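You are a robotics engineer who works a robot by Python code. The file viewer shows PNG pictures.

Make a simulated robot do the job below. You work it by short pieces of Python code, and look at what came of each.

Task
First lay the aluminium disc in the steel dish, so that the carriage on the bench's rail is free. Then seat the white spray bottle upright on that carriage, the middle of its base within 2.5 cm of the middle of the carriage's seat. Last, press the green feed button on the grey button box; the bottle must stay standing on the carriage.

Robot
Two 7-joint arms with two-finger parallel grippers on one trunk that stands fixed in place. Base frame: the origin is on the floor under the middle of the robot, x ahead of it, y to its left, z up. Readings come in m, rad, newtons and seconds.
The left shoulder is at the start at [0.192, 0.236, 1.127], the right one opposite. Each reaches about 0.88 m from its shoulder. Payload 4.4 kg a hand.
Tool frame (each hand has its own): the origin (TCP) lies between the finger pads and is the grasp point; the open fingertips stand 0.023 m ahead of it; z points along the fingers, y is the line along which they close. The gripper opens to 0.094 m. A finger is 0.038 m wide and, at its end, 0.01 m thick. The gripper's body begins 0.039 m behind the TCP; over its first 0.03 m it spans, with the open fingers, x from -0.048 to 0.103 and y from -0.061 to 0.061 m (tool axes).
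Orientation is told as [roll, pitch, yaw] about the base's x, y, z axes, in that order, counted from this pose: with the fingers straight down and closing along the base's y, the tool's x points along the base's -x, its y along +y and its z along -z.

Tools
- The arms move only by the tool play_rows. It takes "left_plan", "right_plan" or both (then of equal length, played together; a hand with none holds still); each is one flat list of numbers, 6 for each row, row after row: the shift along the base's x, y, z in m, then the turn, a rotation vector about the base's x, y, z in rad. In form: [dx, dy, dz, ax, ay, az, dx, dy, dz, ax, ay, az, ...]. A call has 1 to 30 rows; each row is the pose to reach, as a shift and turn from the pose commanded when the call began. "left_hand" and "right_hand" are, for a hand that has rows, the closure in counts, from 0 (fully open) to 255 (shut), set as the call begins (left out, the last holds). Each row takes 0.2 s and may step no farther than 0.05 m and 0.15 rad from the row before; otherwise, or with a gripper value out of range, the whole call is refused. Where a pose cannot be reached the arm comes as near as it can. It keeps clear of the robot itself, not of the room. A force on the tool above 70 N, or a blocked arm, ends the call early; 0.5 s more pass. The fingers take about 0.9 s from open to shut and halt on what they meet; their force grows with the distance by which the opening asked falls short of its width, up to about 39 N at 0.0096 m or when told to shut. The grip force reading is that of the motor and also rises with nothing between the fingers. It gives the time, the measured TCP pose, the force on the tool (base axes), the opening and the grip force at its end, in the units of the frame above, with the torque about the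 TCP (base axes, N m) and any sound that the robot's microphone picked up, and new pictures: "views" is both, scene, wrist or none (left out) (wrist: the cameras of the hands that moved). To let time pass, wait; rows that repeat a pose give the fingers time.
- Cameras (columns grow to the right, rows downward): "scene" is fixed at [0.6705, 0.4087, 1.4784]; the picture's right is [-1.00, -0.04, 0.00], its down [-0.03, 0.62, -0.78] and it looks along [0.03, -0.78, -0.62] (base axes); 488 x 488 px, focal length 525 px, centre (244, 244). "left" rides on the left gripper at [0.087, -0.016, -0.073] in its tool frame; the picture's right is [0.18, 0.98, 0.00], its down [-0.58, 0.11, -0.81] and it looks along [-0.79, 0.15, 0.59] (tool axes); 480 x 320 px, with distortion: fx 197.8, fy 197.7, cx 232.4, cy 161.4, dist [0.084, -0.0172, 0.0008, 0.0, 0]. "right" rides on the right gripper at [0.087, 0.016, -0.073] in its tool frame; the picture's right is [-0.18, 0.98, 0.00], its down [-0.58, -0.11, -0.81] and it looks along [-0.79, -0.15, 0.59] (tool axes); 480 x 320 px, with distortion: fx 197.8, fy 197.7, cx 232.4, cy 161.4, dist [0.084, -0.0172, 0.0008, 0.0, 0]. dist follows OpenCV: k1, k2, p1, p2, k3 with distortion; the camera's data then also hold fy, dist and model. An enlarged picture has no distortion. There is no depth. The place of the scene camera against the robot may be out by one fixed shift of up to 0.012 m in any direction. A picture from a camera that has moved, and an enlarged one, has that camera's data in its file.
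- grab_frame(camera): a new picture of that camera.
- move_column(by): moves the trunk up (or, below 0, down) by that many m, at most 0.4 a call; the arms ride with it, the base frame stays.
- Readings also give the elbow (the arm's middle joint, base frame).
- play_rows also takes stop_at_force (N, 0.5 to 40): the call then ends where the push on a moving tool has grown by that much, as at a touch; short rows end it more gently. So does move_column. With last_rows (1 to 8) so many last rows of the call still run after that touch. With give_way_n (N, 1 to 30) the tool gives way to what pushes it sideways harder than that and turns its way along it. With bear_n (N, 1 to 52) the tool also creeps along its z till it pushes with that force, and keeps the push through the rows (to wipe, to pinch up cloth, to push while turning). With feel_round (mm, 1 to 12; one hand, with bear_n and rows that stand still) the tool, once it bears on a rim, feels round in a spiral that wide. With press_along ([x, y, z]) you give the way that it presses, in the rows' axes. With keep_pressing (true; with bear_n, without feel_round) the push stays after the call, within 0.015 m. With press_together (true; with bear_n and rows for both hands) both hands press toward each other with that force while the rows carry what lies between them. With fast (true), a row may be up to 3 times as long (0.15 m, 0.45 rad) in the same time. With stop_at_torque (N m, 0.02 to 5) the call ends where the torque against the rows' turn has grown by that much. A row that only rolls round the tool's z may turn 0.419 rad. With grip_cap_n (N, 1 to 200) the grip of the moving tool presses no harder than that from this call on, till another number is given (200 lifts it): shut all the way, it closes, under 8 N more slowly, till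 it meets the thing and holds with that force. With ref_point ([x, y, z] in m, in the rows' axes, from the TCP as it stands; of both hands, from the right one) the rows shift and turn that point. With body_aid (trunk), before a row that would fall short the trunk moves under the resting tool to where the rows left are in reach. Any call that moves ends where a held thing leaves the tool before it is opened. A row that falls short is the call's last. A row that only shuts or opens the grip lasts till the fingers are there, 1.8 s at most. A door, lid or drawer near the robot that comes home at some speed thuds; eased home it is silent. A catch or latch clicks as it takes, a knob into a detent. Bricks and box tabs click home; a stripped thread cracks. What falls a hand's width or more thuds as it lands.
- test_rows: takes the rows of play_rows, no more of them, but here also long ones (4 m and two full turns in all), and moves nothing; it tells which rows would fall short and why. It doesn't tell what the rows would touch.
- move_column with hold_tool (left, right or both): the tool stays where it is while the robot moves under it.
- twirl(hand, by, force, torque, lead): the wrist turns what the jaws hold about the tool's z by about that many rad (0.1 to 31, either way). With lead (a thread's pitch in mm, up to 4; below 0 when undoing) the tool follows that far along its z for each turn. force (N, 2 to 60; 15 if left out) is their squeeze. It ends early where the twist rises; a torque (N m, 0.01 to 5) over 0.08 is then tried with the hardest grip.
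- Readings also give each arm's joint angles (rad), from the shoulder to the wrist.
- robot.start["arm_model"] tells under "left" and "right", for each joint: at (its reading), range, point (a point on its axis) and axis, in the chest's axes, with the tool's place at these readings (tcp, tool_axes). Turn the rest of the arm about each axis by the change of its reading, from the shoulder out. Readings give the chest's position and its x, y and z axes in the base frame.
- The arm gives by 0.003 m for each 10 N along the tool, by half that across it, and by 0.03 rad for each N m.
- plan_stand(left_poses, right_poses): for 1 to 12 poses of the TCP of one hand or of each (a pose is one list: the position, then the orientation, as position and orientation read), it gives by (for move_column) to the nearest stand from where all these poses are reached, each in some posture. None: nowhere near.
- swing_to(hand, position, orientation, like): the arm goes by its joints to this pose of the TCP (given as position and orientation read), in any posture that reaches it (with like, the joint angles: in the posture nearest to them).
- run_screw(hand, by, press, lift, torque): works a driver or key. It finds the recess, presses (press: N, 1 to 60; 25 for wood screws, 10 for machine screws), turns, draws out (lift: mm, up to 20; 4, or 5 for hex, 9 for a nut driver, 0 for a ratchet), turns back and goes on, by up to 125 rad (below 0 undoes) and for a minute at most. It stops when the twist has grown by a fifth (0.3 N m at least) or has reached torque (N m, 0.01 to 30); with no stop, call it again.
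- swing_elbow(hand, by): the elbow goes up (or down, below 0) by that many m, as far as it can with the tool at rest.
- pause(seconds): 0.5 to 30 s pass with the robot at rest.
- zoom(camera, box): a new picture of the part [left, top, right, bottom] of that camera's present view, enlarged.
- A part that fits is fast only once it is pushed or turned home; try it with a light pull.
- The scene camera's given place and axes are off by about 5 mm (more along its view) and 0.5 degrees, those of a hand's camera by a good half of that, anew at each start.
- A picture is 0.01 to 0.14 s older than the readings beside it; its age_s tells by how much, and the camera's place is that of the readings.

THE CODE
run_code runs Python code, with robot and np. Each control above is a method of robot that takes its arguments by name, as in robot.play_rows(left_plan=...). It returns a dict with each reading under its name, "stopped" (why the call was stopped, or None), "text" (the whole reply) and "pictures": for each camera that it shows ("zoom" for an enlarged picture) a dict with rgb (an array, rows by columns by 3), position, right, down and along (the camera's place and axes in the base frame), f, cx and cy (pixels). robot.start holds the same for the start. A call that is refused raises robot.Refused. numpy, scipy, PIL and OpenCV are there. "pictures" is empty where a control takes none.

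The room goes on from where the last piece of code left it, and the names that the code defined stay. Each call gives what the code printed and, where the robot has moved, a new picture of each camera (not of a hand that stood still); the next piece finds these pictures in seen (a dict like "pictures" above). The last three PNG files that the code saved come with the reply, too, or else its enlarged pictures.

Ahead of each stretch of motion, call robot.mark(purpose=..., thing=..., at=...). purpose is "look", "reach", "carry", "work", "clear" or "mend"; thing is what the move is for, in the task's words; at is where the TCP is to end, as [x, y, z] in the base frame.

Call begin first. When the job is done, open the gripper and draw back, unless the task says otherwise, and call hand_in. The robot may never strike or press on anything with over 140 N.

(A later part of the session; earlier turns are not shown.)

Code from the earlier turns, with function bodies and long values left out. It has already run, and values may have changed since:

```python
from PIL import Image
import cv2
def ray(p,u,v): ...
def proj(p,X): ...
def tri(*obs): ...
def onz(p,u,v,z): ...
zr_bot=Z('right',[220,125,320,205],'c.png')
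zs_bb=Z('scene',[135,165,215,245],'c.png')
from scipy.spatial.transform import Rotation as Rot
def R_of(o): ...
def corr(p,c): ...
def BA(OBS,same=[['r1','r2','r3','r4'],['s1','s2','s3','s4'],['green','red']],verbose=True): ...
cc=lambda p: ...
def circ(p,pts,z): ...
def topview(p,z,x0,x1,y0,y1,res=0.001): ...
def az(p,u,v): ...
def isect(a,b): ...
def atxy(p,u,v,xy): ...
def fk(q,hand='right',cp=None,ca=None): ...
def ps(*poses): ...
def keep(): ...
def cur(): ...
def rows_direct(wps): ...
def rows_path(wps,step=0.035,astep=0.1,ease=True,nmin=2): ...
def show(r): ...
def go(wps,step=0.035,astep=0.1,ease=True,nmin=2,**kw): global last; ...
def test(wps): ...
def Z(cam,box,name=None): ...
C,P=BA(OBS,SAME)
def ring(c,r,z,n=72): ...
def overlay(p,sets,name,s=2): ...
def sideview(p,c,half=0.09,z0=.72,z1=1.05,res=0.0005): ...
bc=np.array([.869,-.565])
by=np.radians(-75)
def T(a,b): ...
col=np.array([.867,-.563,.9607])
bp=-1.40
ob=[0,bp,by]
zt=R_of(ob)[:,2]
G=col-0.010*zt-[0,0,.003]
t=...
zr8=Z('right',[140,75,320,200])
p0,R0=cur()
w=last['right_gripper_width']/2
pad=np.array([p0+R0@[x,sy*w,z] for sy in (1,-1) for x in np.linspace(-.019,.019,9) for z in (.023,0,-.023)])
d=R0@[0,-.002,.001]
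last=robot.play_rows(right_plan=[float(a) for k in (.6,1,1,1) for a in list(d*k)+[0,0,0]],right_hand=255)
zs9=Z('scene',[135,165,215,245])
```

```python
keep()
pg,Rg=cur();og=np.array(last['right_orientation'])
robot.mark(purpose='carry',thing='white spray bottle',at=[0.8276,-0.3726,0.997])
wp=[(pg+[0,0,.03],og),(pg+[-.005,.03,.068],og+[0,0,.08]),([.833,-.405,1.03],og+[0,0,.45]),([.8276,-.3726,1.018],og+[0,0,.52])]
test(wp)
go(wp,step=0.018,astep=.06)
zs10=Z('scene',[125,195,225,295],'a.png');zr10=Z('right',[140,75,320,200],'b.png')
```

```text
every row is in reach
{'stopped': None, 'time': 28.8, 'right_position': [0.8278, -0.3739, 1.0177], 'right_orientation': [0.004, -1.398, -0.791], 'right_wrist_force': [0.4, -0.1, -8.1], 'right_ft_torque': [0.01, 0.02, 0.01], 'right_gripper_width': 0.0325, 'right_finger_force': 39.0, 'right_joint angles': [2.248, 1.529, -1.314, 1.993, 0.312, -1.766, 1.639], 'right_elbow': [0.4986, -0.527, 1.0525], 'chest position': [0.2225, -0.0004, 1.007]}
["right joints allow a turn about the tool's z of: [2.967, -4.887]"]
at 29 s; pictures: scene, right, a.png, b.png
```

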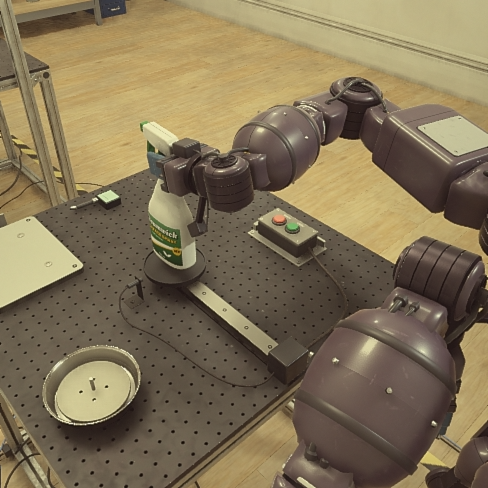

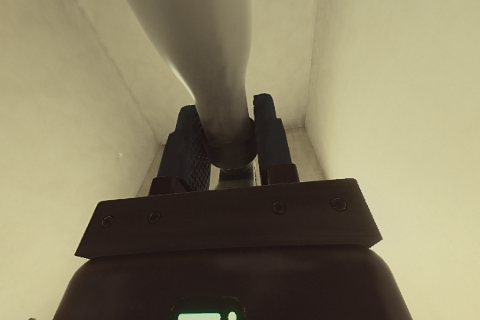

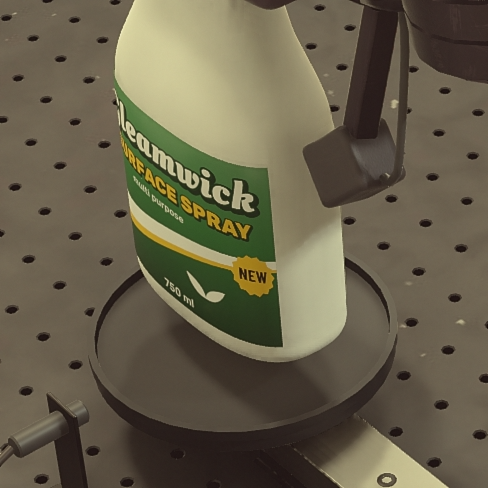

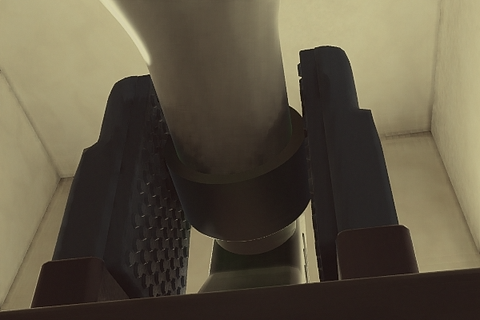

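```python
keep()
def sup(c,yaw,a,b,z,e=2.8,n=90):
    t=np.linspace(0,2*np.pi,n,endpoint=False);x=a*np.sign(np.cos(t))*abs(np.cos(t))**(2/e);y=b*np.sign(np.sin(t))*abs(np.sin(t))**(2/e)
    return np.c_[c[0]+x*np.cos(yaw)-y*np.sin(yaw),c[1]+x*np.sin(yaw)+y*np.cos(yaw),np.full(n,z)]
def model(c,yaw,z): return [sup(c,yaw,.049,.0255,z),sup(c,yaw,.053,.029,z+.008),sup(c,yaw,.053,.029,z+.085)]
overlay(zs_bb,model(bc,by,.744),'a.png');overlay(zr_bot,model(bc,by,.744),'b.png')
overlay(zs10,model([.835,-.380],by+.52,.744+.0587)+[ring([.835,-.380],.063,.786)],'c.png')
```

```text
at 29 s; pictures: a.png, b.png, c.png
```

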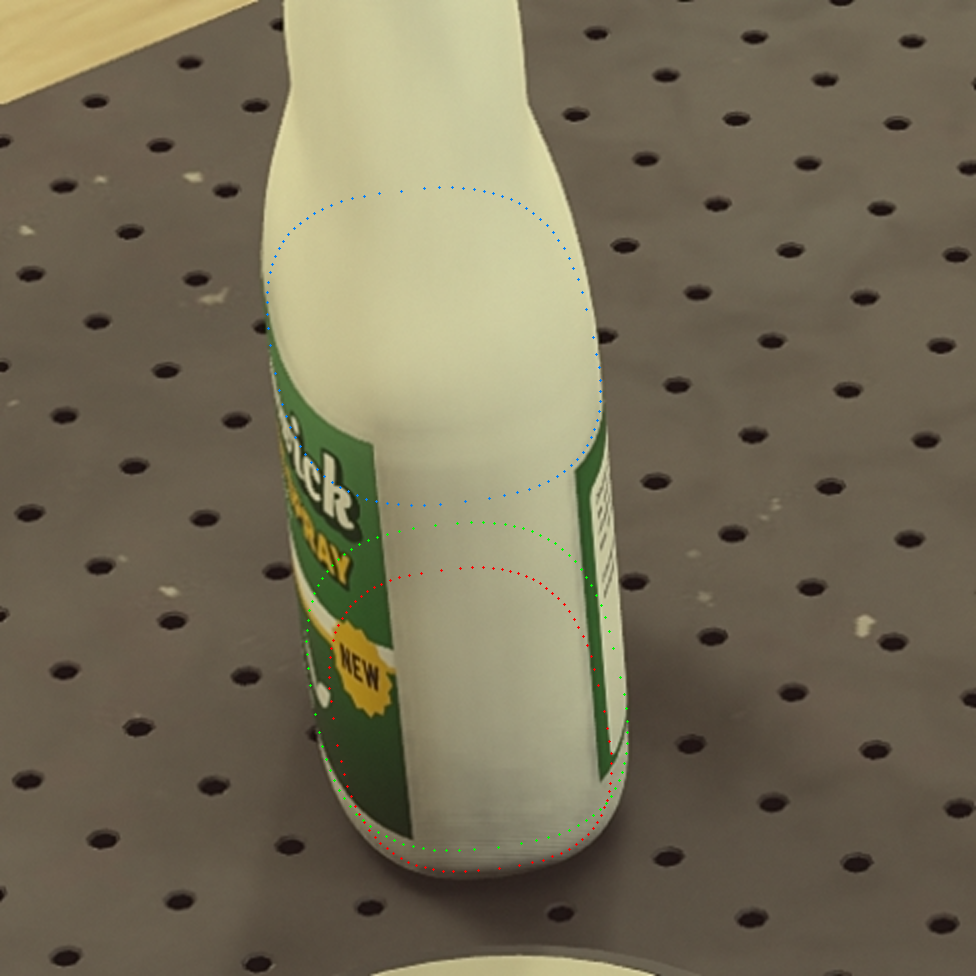

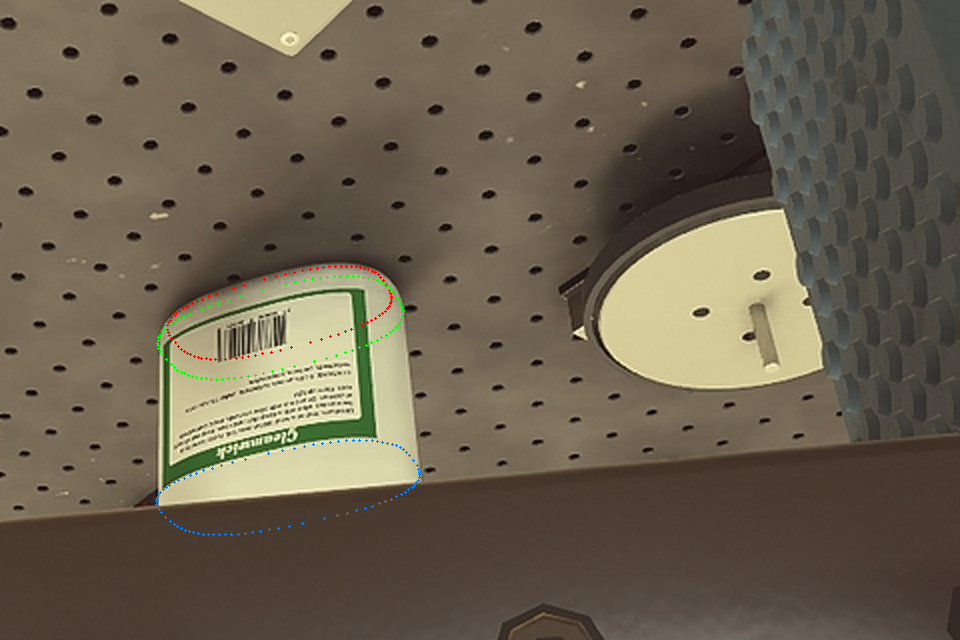

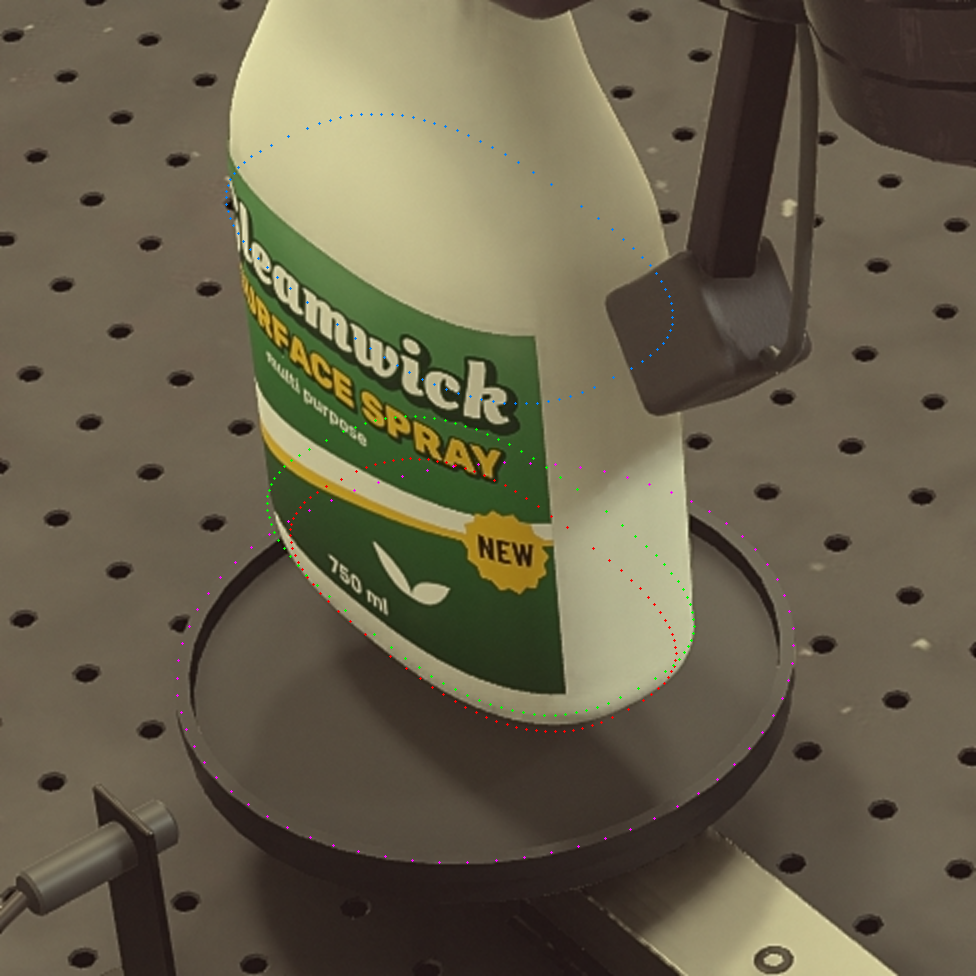

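```python
p0,R0=cur();o1=np.array(last['right_orientation'])
robot.mark(purpose='carry',thing='white spray bottle',at=[0.8280,-0.3717,0.996])
go([([.8280,-.3717,1.007],o1),([.8280,-.3717,.989],o1)],step=0.003,stop_at_force=8)
zs11=Z('scene',[125,195,225,295]);zr11=Z('right',[140,75,320,200],'b.png')
overlay(zs11,model([.835,-.380],by+.52,.7815)+[ring([.835,-.380],.063,.786)],'a.png')
```

```text
{'stopped': "stopped in row 12 (right hand): the force on the tool changed by as much as was asked; the commanded pose now lies on the row's line, as far along as the tool got", 'time': 31.6, 'right_position': [0.8283, -0.371, 0.9982], 'right_orientation': [0.004, -1.399, -0.791], 'right_wrist_force': [0.1, 0.6, -1.5], 'right_ft_torque': [0.02, 0.05, -0.02], 'right_gripper_width': 0.0325, 'right_finger_force': 39.0, 'right_joint angles': [2.208, 1.515, -1.318, 1.995, 0.286, -1.768, 1.672], 'right_elbow': [0.4994, -0.5294, 1.046], 'chest position': [0.2221, -0.0002, 1.0071]}
["right joints allow a turn about the tool's z of: [2.967, -4.887]", "stopped in row 12 (right hand): the force on the tool changed by as much as was asked; the commanded pose now lies on the row's line, as far along as the tool got"]
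at 32 s; pictures: scene, right, b.png, a.png
```

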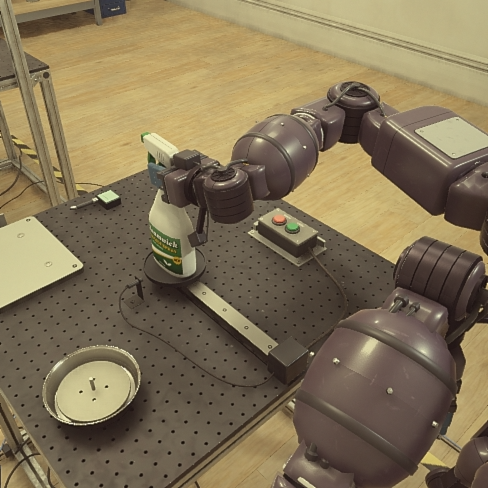

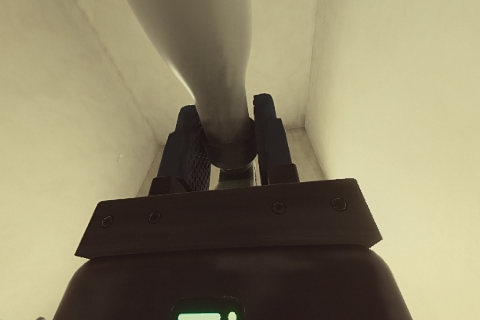

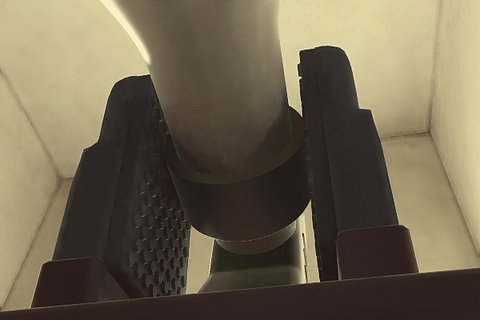

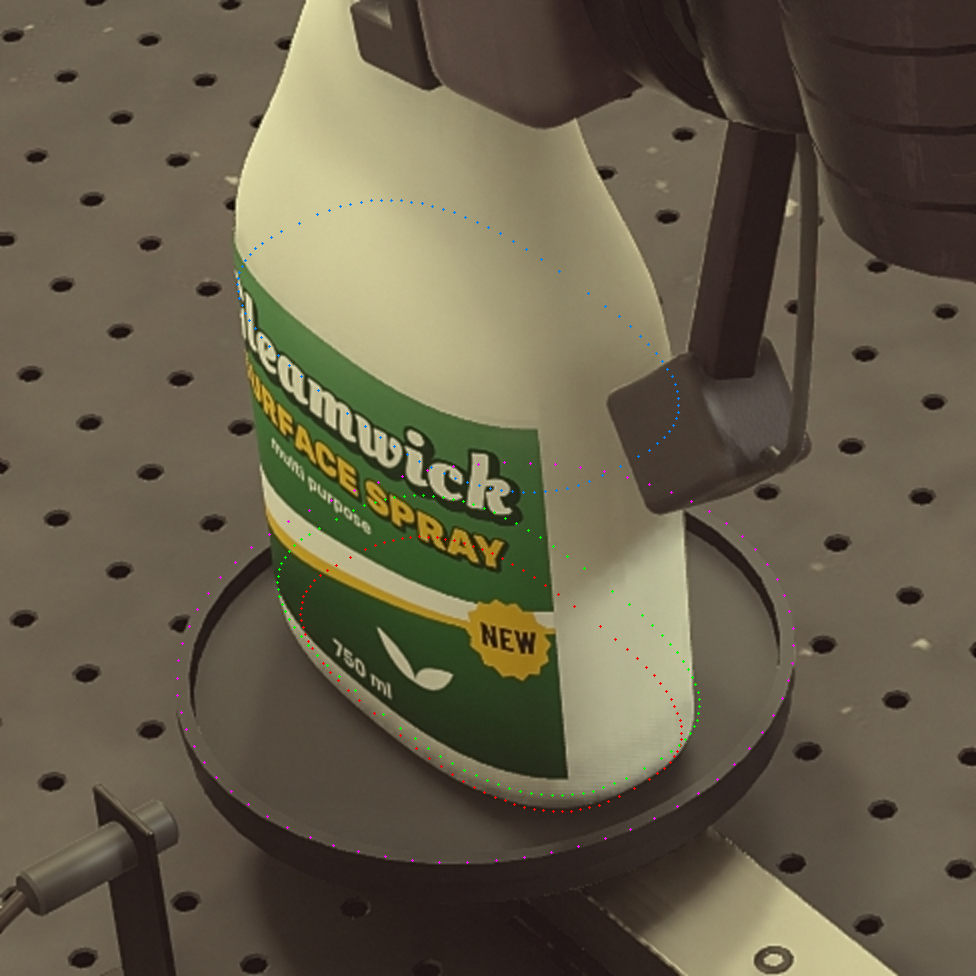

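```python
keep()
p0,R0=cur();o1=np.array(last['right_orientation'])
BK=p0-0.09*R0[:,2]-[0,0,.008]
gb=P['green'].copy();obt=[0,0,.5]
t=robot.test_rows(right_plan=rows_direct([(BK,o1),([.66,-.40,.96],[0,-.7,-.2]),([gb[0],gb[1],.86],obt),([gb[0],gb[1],.81],obt)]))['text'];print(t)
robot.mark(purpose='clear',thing='white spray bottle',at=[float(a) for a in BK])
last=robot.play_rows(right_plan=[0,0,0,0,0,0],right_hand=70);show(last)
assert last['right_gripper_width']>0.06
go([(BK,o1)],step=0.022)
zs12=Z('scene',[85,120,265,300]);overlay(zs12,model([.835,-.380],by+.52,.7815)+[ring([.835,-.380],.063,.786),ring([.835,-.380],.0165,.990)],'a.png')
```

```text
every row is in reach
{'stopped': None, 'time': 32.8, 'right_position': [0.8284, -0.371, 0.998], 'right_orientation': [0.001, -1.397, -0.791], 'right_wrist_force': [-0.4, -0.9, 0.1], 'right_ft_torque': [-0.04, -0.01, -0.01], 'right_gripper_width': 0.0686, 'right_finger_force': 0.1, 'right_joint angles': [2.206, 1.515, -1.318, 1.993, 0.284, -1.768, 1.672], 'right_elbow': [0.4994, -0.5294, 1.046], 'chest position': [0.2223, -0.0007, 1.0091]}
["right joints allow a turn about the tool's z of: [2.967, -4.887]"]
{'stopped': None, 'time': 34.6, 'right_position': [0.7651, -0.3089, 1.006], 'right_orientation': [-0.003, -1.397, -0.771], 'right_wrist_force': [0.4, -0.8, -0.3], 'right_ft_torque': [-0.02, -0.01, -0.02], 'right_gripper_width': 0.0686, 'right_finger_force': 0.1, 'right_joint angles': [2.37, 1.473, -1.457, 2.21, 0.368, -2.005, 1.775], 'right_elbow': [0.5167, -0.516, 1.0662], 'chest position': [0.2227, -0.0007, 1.0088]}
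["right joints allow a turn about the tool's z of: [1.222, -5.061]"]
at 35 s; pictures: scene, right, a.png
```

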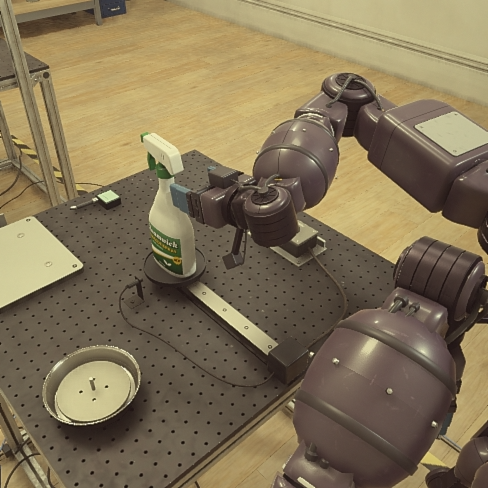

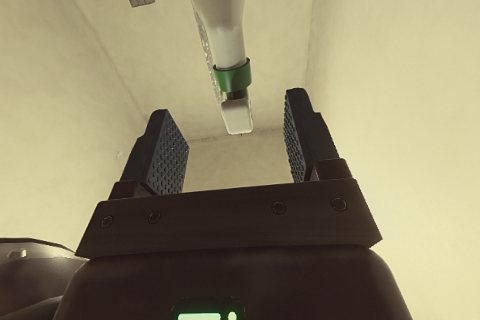

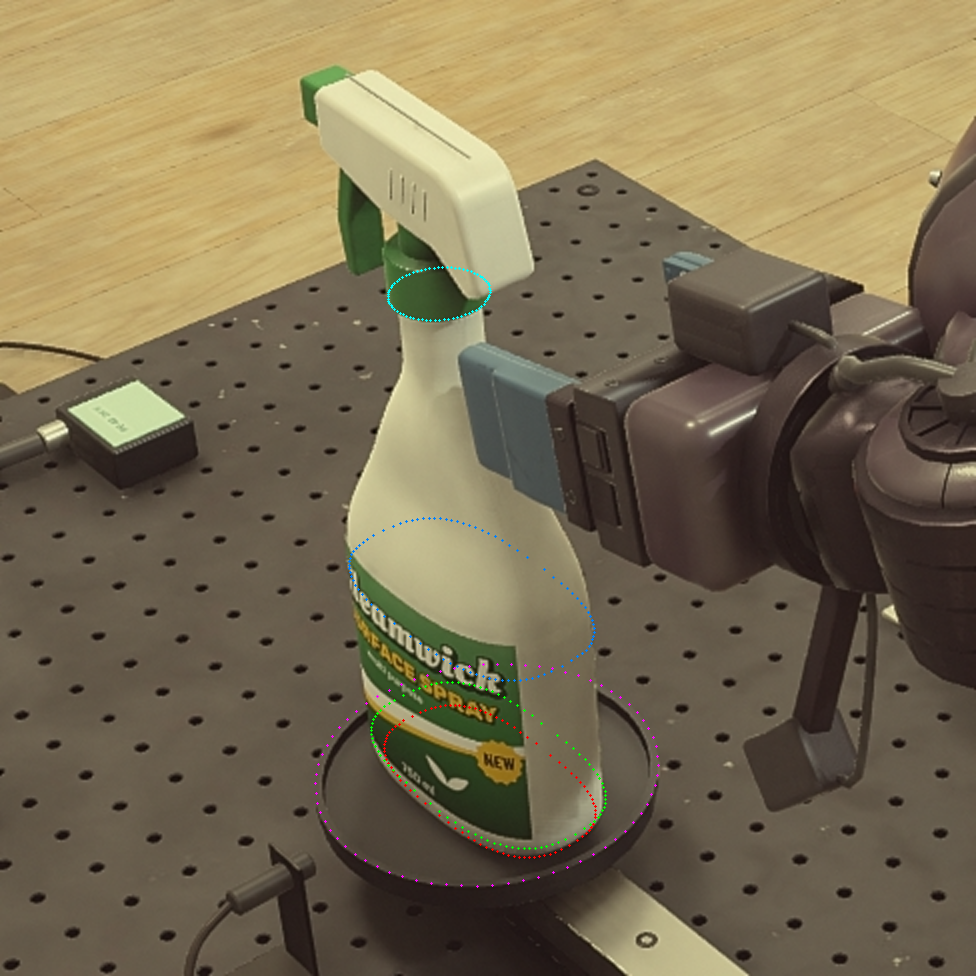

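```python
keep()
wp=[([.665,-.41,.955],[0,-.65,-.15]),([gb[0],gb[1],.855],obt)]
rows=rows_path(wp,.04,.115)
t=robot.test_rows(right_plan=rows)['text'];print(t,len(rows)//6)
p0,R0=cur();dm=[]
for q in np.array(rows).reshape(-1,6):
    R=Rot.from_rotvec(q[3:]).as_matrix()@R0
    pts=np.array([p0+q[:3]+R@v for v in [[sx*.019,sy*.045,.023] for sx in(1,-1) for sy in(1,-1)]+[[x,sy*.061,-.039] for x in(-.048,.103) for sy in(1,-1)]])
    dm.append(np.linalg.norm(pts[:,:2]-[.835,-.38],axis=1).min())
print(np.round(dm,3))
if t.startswith('every') and min(dm)>.07:
    robot.mark(purpose='reach',thing='green feed button',at=[float(gb[0]),float(gb[1]),.855])
    go(wp,.04,.115,right_hand=255)
```

```text
every row is in reach 21
[0.085 0.083 0.082 0.082 0.084 0.089 0.096 0.104 0.115 0.126 0.139 0.152
 0.165 0.177 0.186 0.194 0.203 0.211 0.218 0.223 0.224]
{'stopped': None, 'time': 40.1, 'right_position': [0.5959, -0.4995, 0.8521], 'right_orientation': [-0.007, -0.006, 0.494], 'right_wrist_force': [-0.1, -0.5, -0.8], 'right_ft_torque': [0.0, 0.01, -0.01], 'right_gripper_width': 0.0001, 'right_finger_force': 28.2, 'right_joint angles': [2.227, 2.178, -1.578, 2.093, 1.717, -1.326, -0.091], 'right_elbow': [0.2725, -0.6007, 1.0922], 'chest position': [0.2221, 0.0011, 1.0083]}
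["right joints allow a turn about the tool's z of: [2.967, -2.793]"]
at 40 s; pictures: scene, right
```

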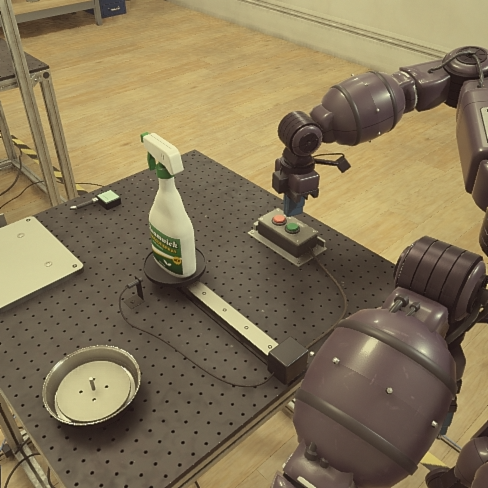

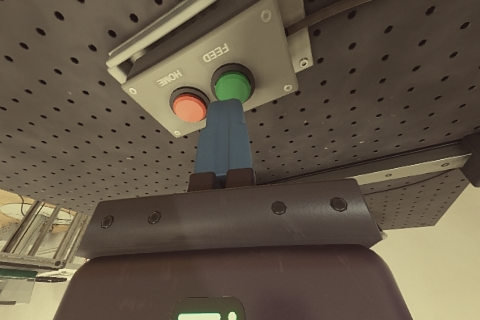

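```python
keep()
p0,R0=cur()
zr13=Z('right',[150,40,290,140]);zs13=Z('scene',[245,180,335,270])
foot=np.array([p0+R0@[x,y,.023] for x in np.linspace(-.019,.019,9) for y in (-.01,.01)]);f2=foot.copy();f2[:,2]=gb[2]
sets=[ring(gb,.011,gb[2]),ring(P['red'],.011,gb[2]),foot,f2]
overlay(zr13,sets,'a.png');overlay(zs13,sets,'b.png')
```

```text
at 40 s; pictures: a.png, b.png
```

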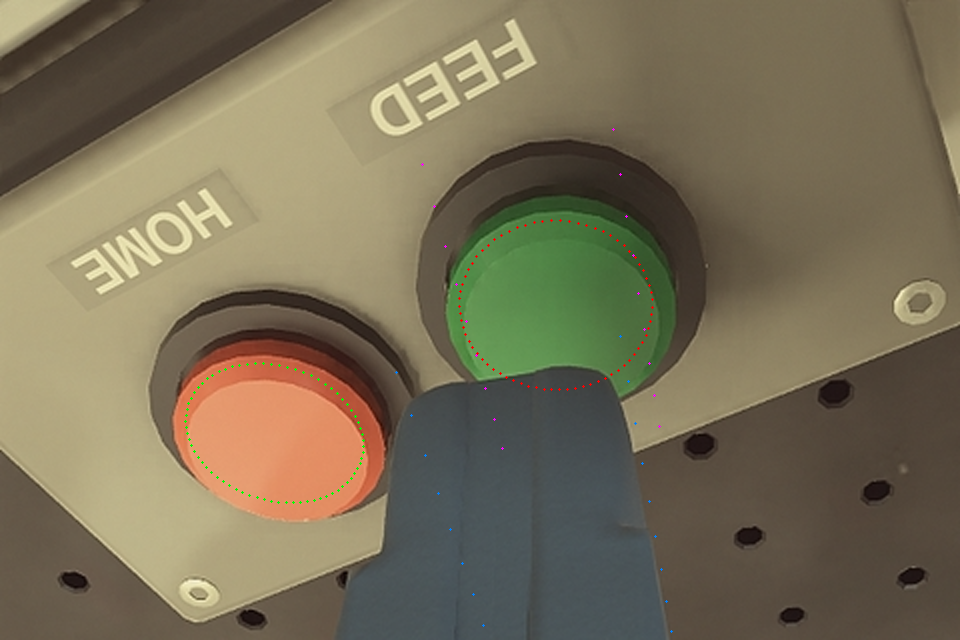

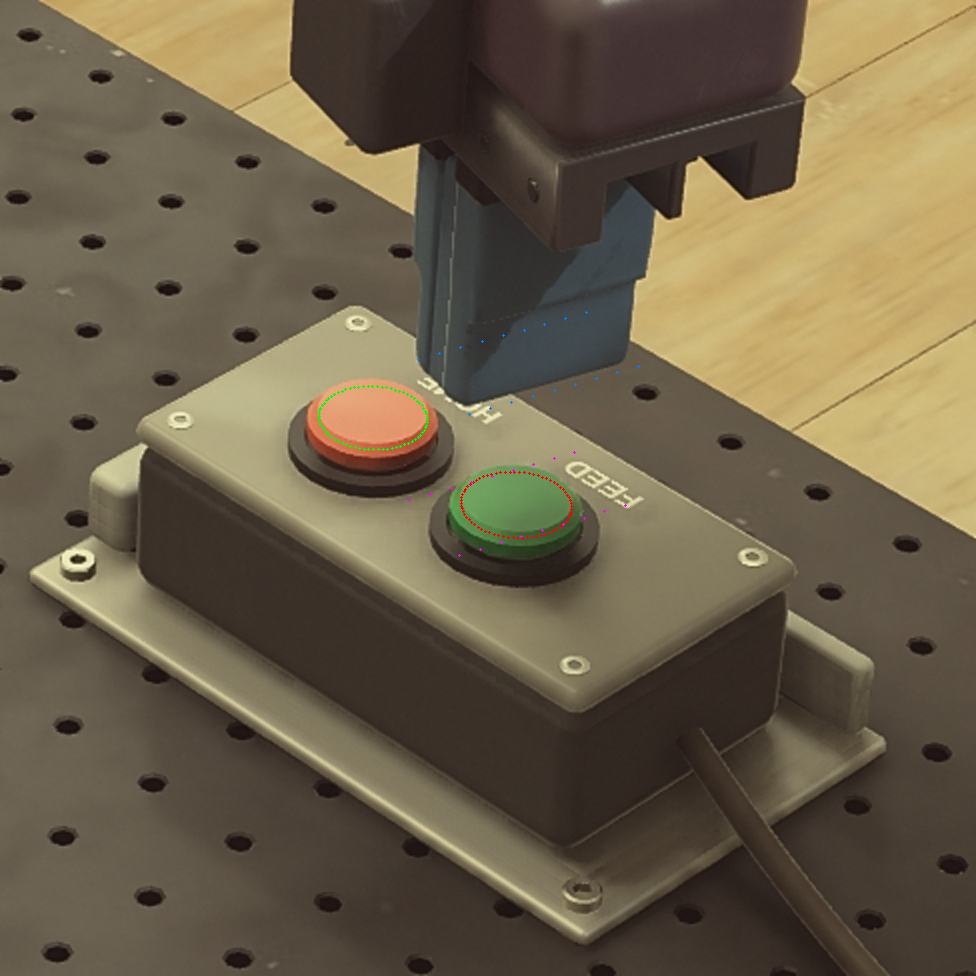

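```python
robot.mark(purpose='work',thing='green feed button',at=[0.5962,-0.497,0.813])
dz=[-.005,-.01,-.015,-.02,-.025,-.03,-.033,-.036,-.039,-.042,-.045,-.035,-.015,.005]
rows=[]
for i,z in enumerate(dz):
    k=min(1,(i+1)/4);rows+=[.0003*k,.0025*k,z,0,0,0]
last=robot.play_rows(right_plan=rows,stop_at_force=12,last_rows=3);show(last)
```

```text
{'stopped': None, 'time': 43.7, 'right_position': [0.5975, -0.4948, 0.8552], 'right_orientation': [-0.007, -0.006, 0.494], 'right_wrist_force': [-0.6, 0.3, -1.0], 'right_ft_torque': [0.0, 0.03, 0.01], 'right_gripper_width': 0.0001, 'right_finger_force': 28.3, 'right_joint angles': [2.187, 2.175, -1.532, 2.093, 1.73, -1.325, -0.087], 'right_elbow': [0.2767, -0.5992, 1.0947], 'chest position': [0.222, 0.0012, 1.0084]}
["right joints allow a turn about the tool's z of: [2.967, -2.793]", 'a touch in row 12; it went on from row 13', 'heard: click']
at 44 s; pictures: scene, right
```

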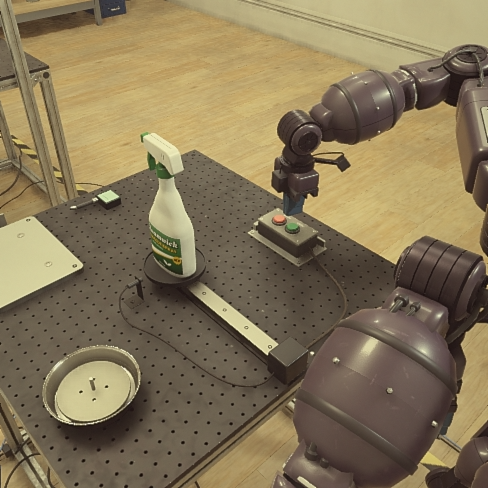

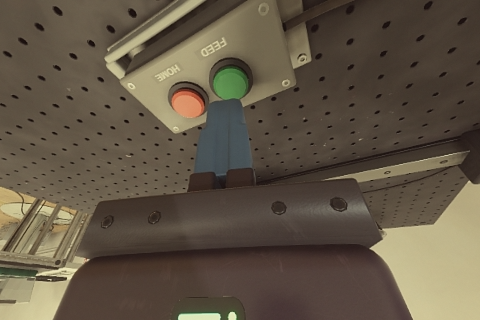

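```python
ims=[]
for i in range(3):
    last=robot.pause(seconds=1.0);print(last['time'],[l for l in last['text'].split('\n') if 'heard' in l])
    ims.append(Z('scene',[80,120,350,390])['rgb'])
Image.fromarray(np.hstack(ims)).save('a.png')
```

```text
44.7 []
45.7 []
46.7 []
at 47 s; pictures: scene, a.png
```

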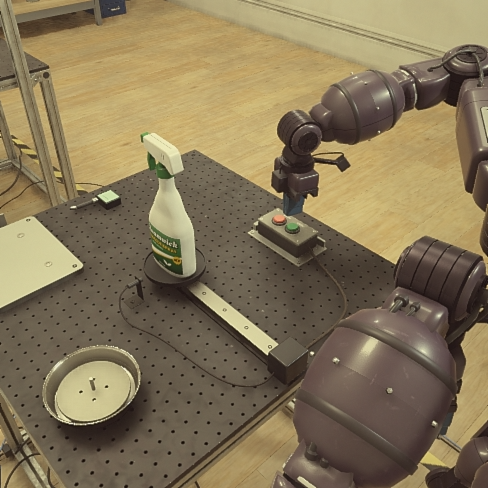

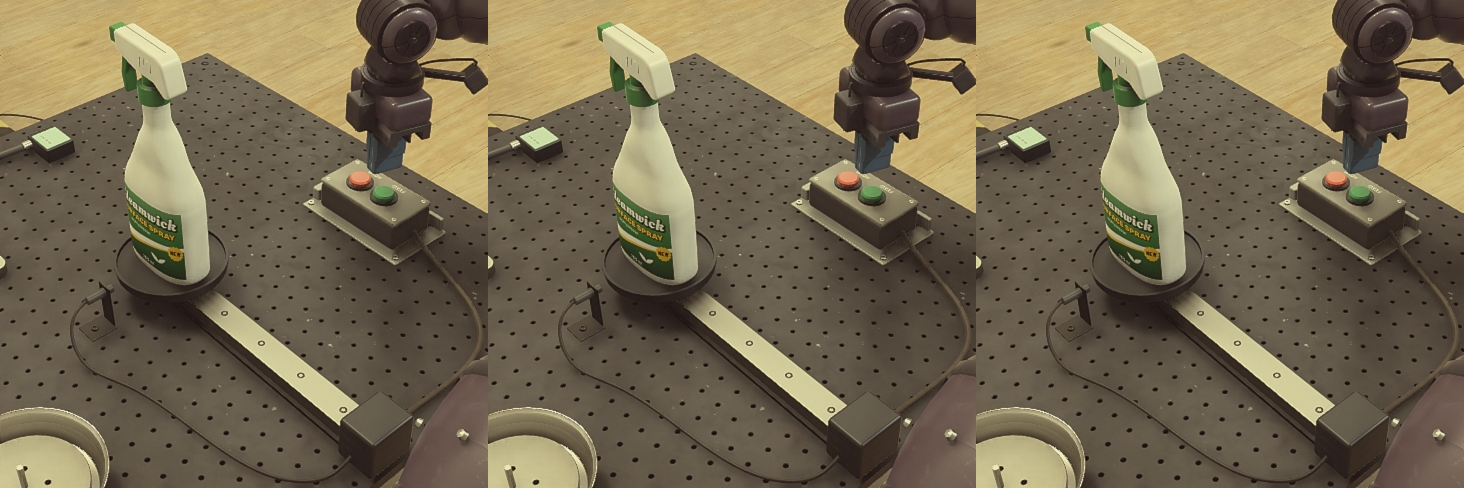

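```python
zs14=Z('scene',[125,195,225,295]);zs15=Z('scene',[245,180,335,270]);zr15=Z('right',[150,40,290,140])
Image.fromarray(np.hstack([zs11['rgb'],zs14['rgb'],np.clip(cv2.absdiff(zs11['rgb'],zs14['rgb']).astype(int)*3,0,255).astype(np.uint8)])).save('a.png')
Image.fromarray(np.hstack([zs13['rgb'],zs15['rgb']])).save('b.png')
Image.fromarray(np.hstack([zr13['rgb'],zr15['rgb']])).save('c.png')
```

```text
at 47 s; pictures: a.png, b.png, c.png
```

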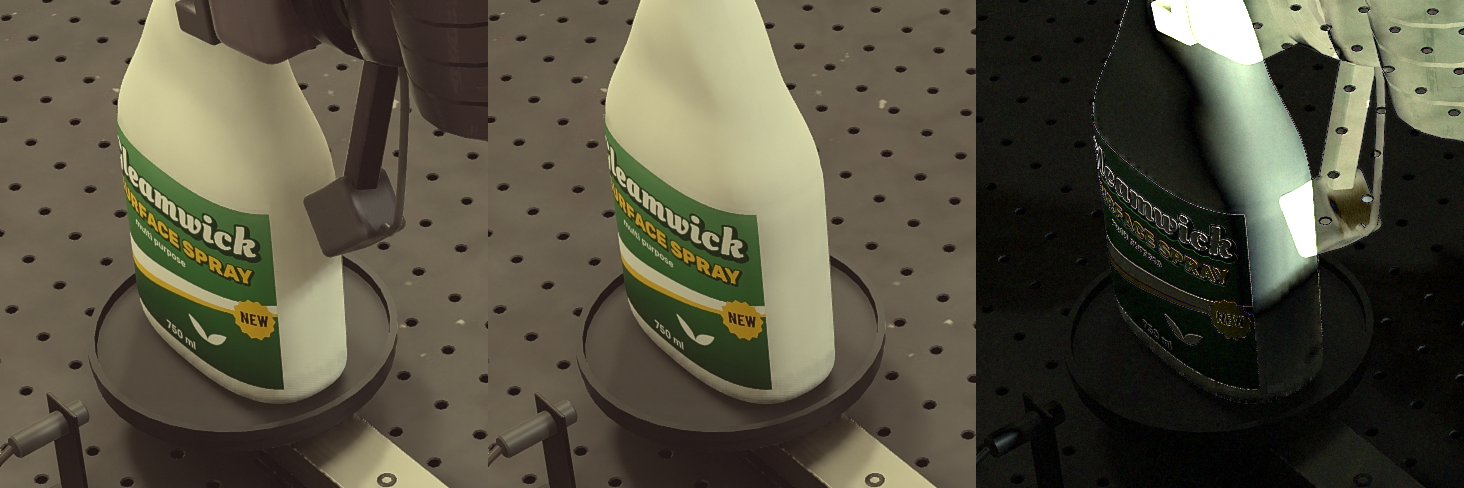

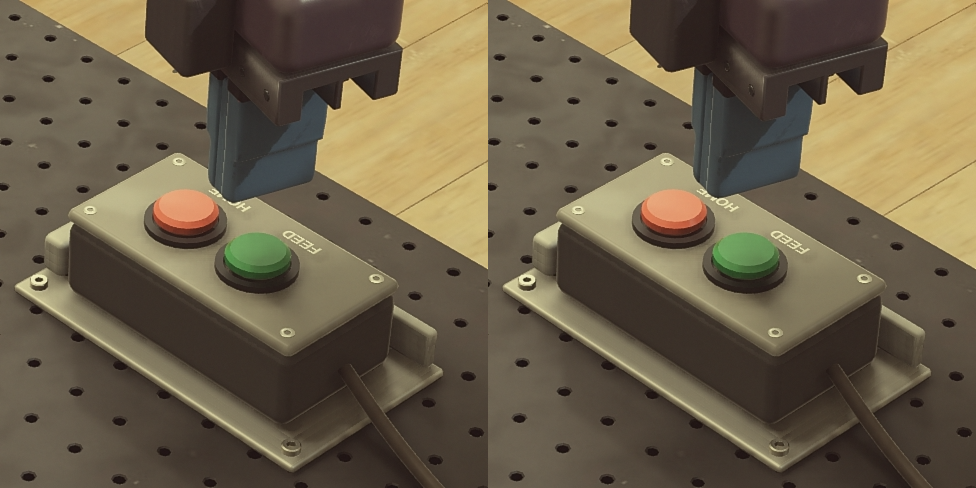

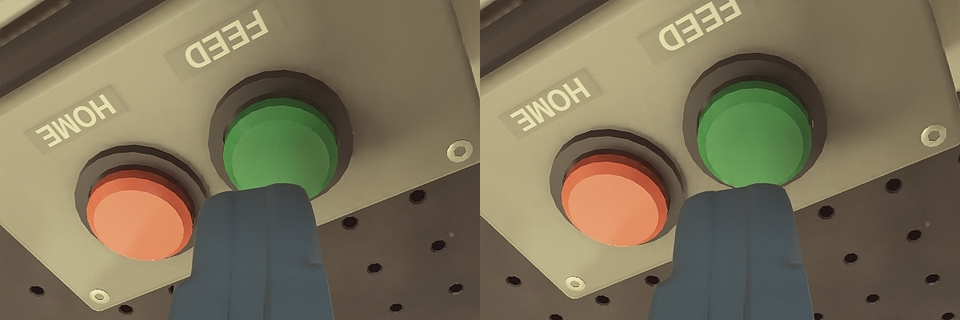

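```python
last=robot.pause(seconds=8.0);show(last)
zs16=Z('scene',[125,195,225,295]);print(cv2.absdiff(zs16['rgb'],zs14['rgb']).mean())
```

```text
{'stopped': None, 'time': 54.7, 'right_position': [0.5976, -0.4949, 0.8549], 'right_orientation': [-0.007, -0.006, 0.494], 'right_wrist_force': [-0.3, -0.8, 0.5], 'right_ft_torque': [0.01, 0.0, 0.01], 'right_gripper_width': 0.0001, 'right_finger_force': 27.9, 'right_joint angles': [2.187, 2.175, -1.532, 2.093, 1.73, -1.325, -0.087], 'right_elbow': [0.2767, -0.5992, 1.0947], 'chest position': [0.222, 0.0011, 1.0084]}
[]
0.801163721669802
at 55 s; pictures: scene, 182_zoom.png
```

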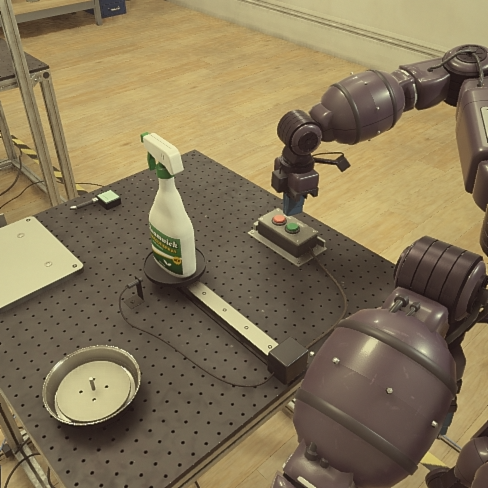

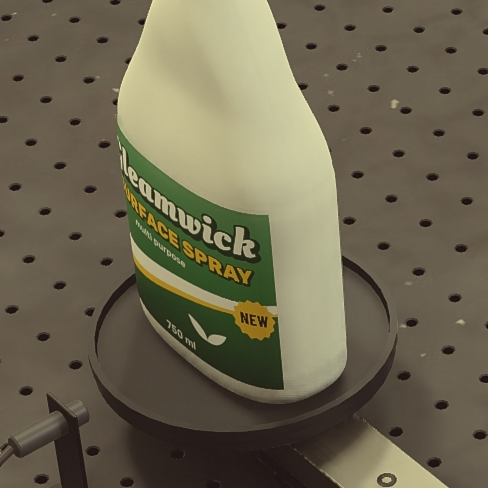

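```python
wp=[([.585,-.50,.96],[0,0,.494])]
t=robot.test_rows(right_plan=rows_direct(wp))['text'];print(t)
robot.mark(purpose='clear',thing='green feed button',at=[.585,-.50,.96])
go(wp,step=.03,right_hand=0)
Z('scene',[35,330,150,445],'a.png');Z('scene',[60,110,350,400],'b.png');
```

```text
every row is in reach
{'stopped': None, 'time': 56.3, 'right_position': [0.5835, -0.5033, 0.9622], 'right_orientation': [-0.003, 0.005, 0.494], 'right_wrist_force': [0.6, 0.1, 0.0], 'right_ft_torque': [-0.06, -0.02, 0.0], 'right_gripper_width': 0.0933, 'right_finger_force': 0.0, 'right_joint angles': [2.307, 2.231, -1.342, 2.053, 1.857, -1.632, -0.126], 'right_elbow': [0.2501, -0.5996, 1.0969], 'chest position': [0.2222, 0.001, 1.0082]}
["right joints allow a turn about the tool's z of: [3.142, -2.793]"]
at 56 s; pictures: scene, right, a.png, b.png
```

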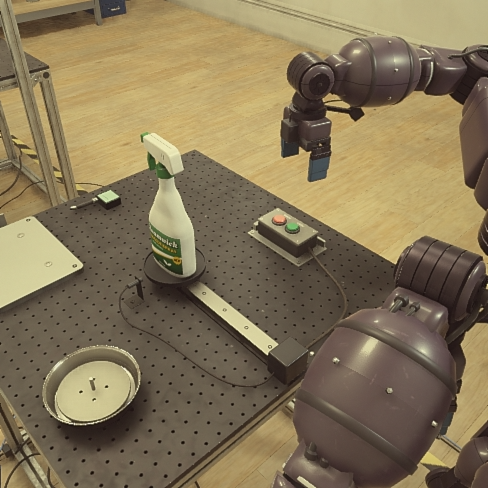

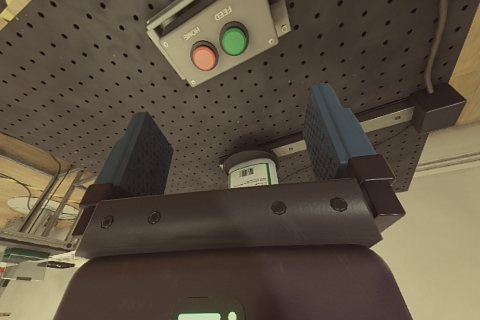

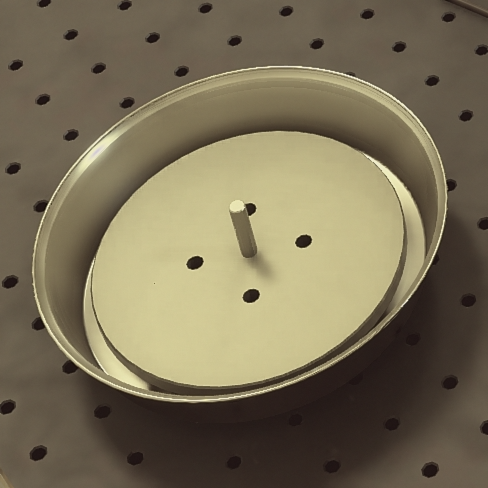

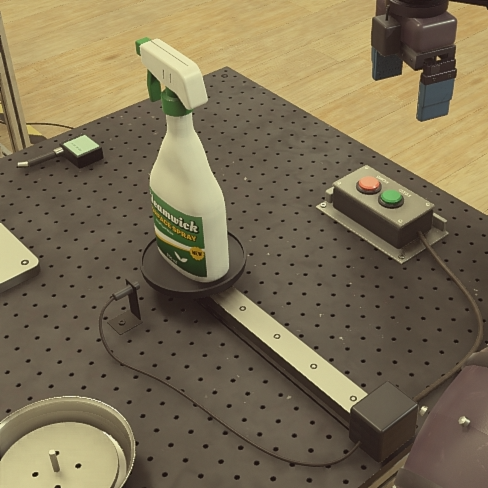

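Request:
hand_in()

```text
Handed in.
```

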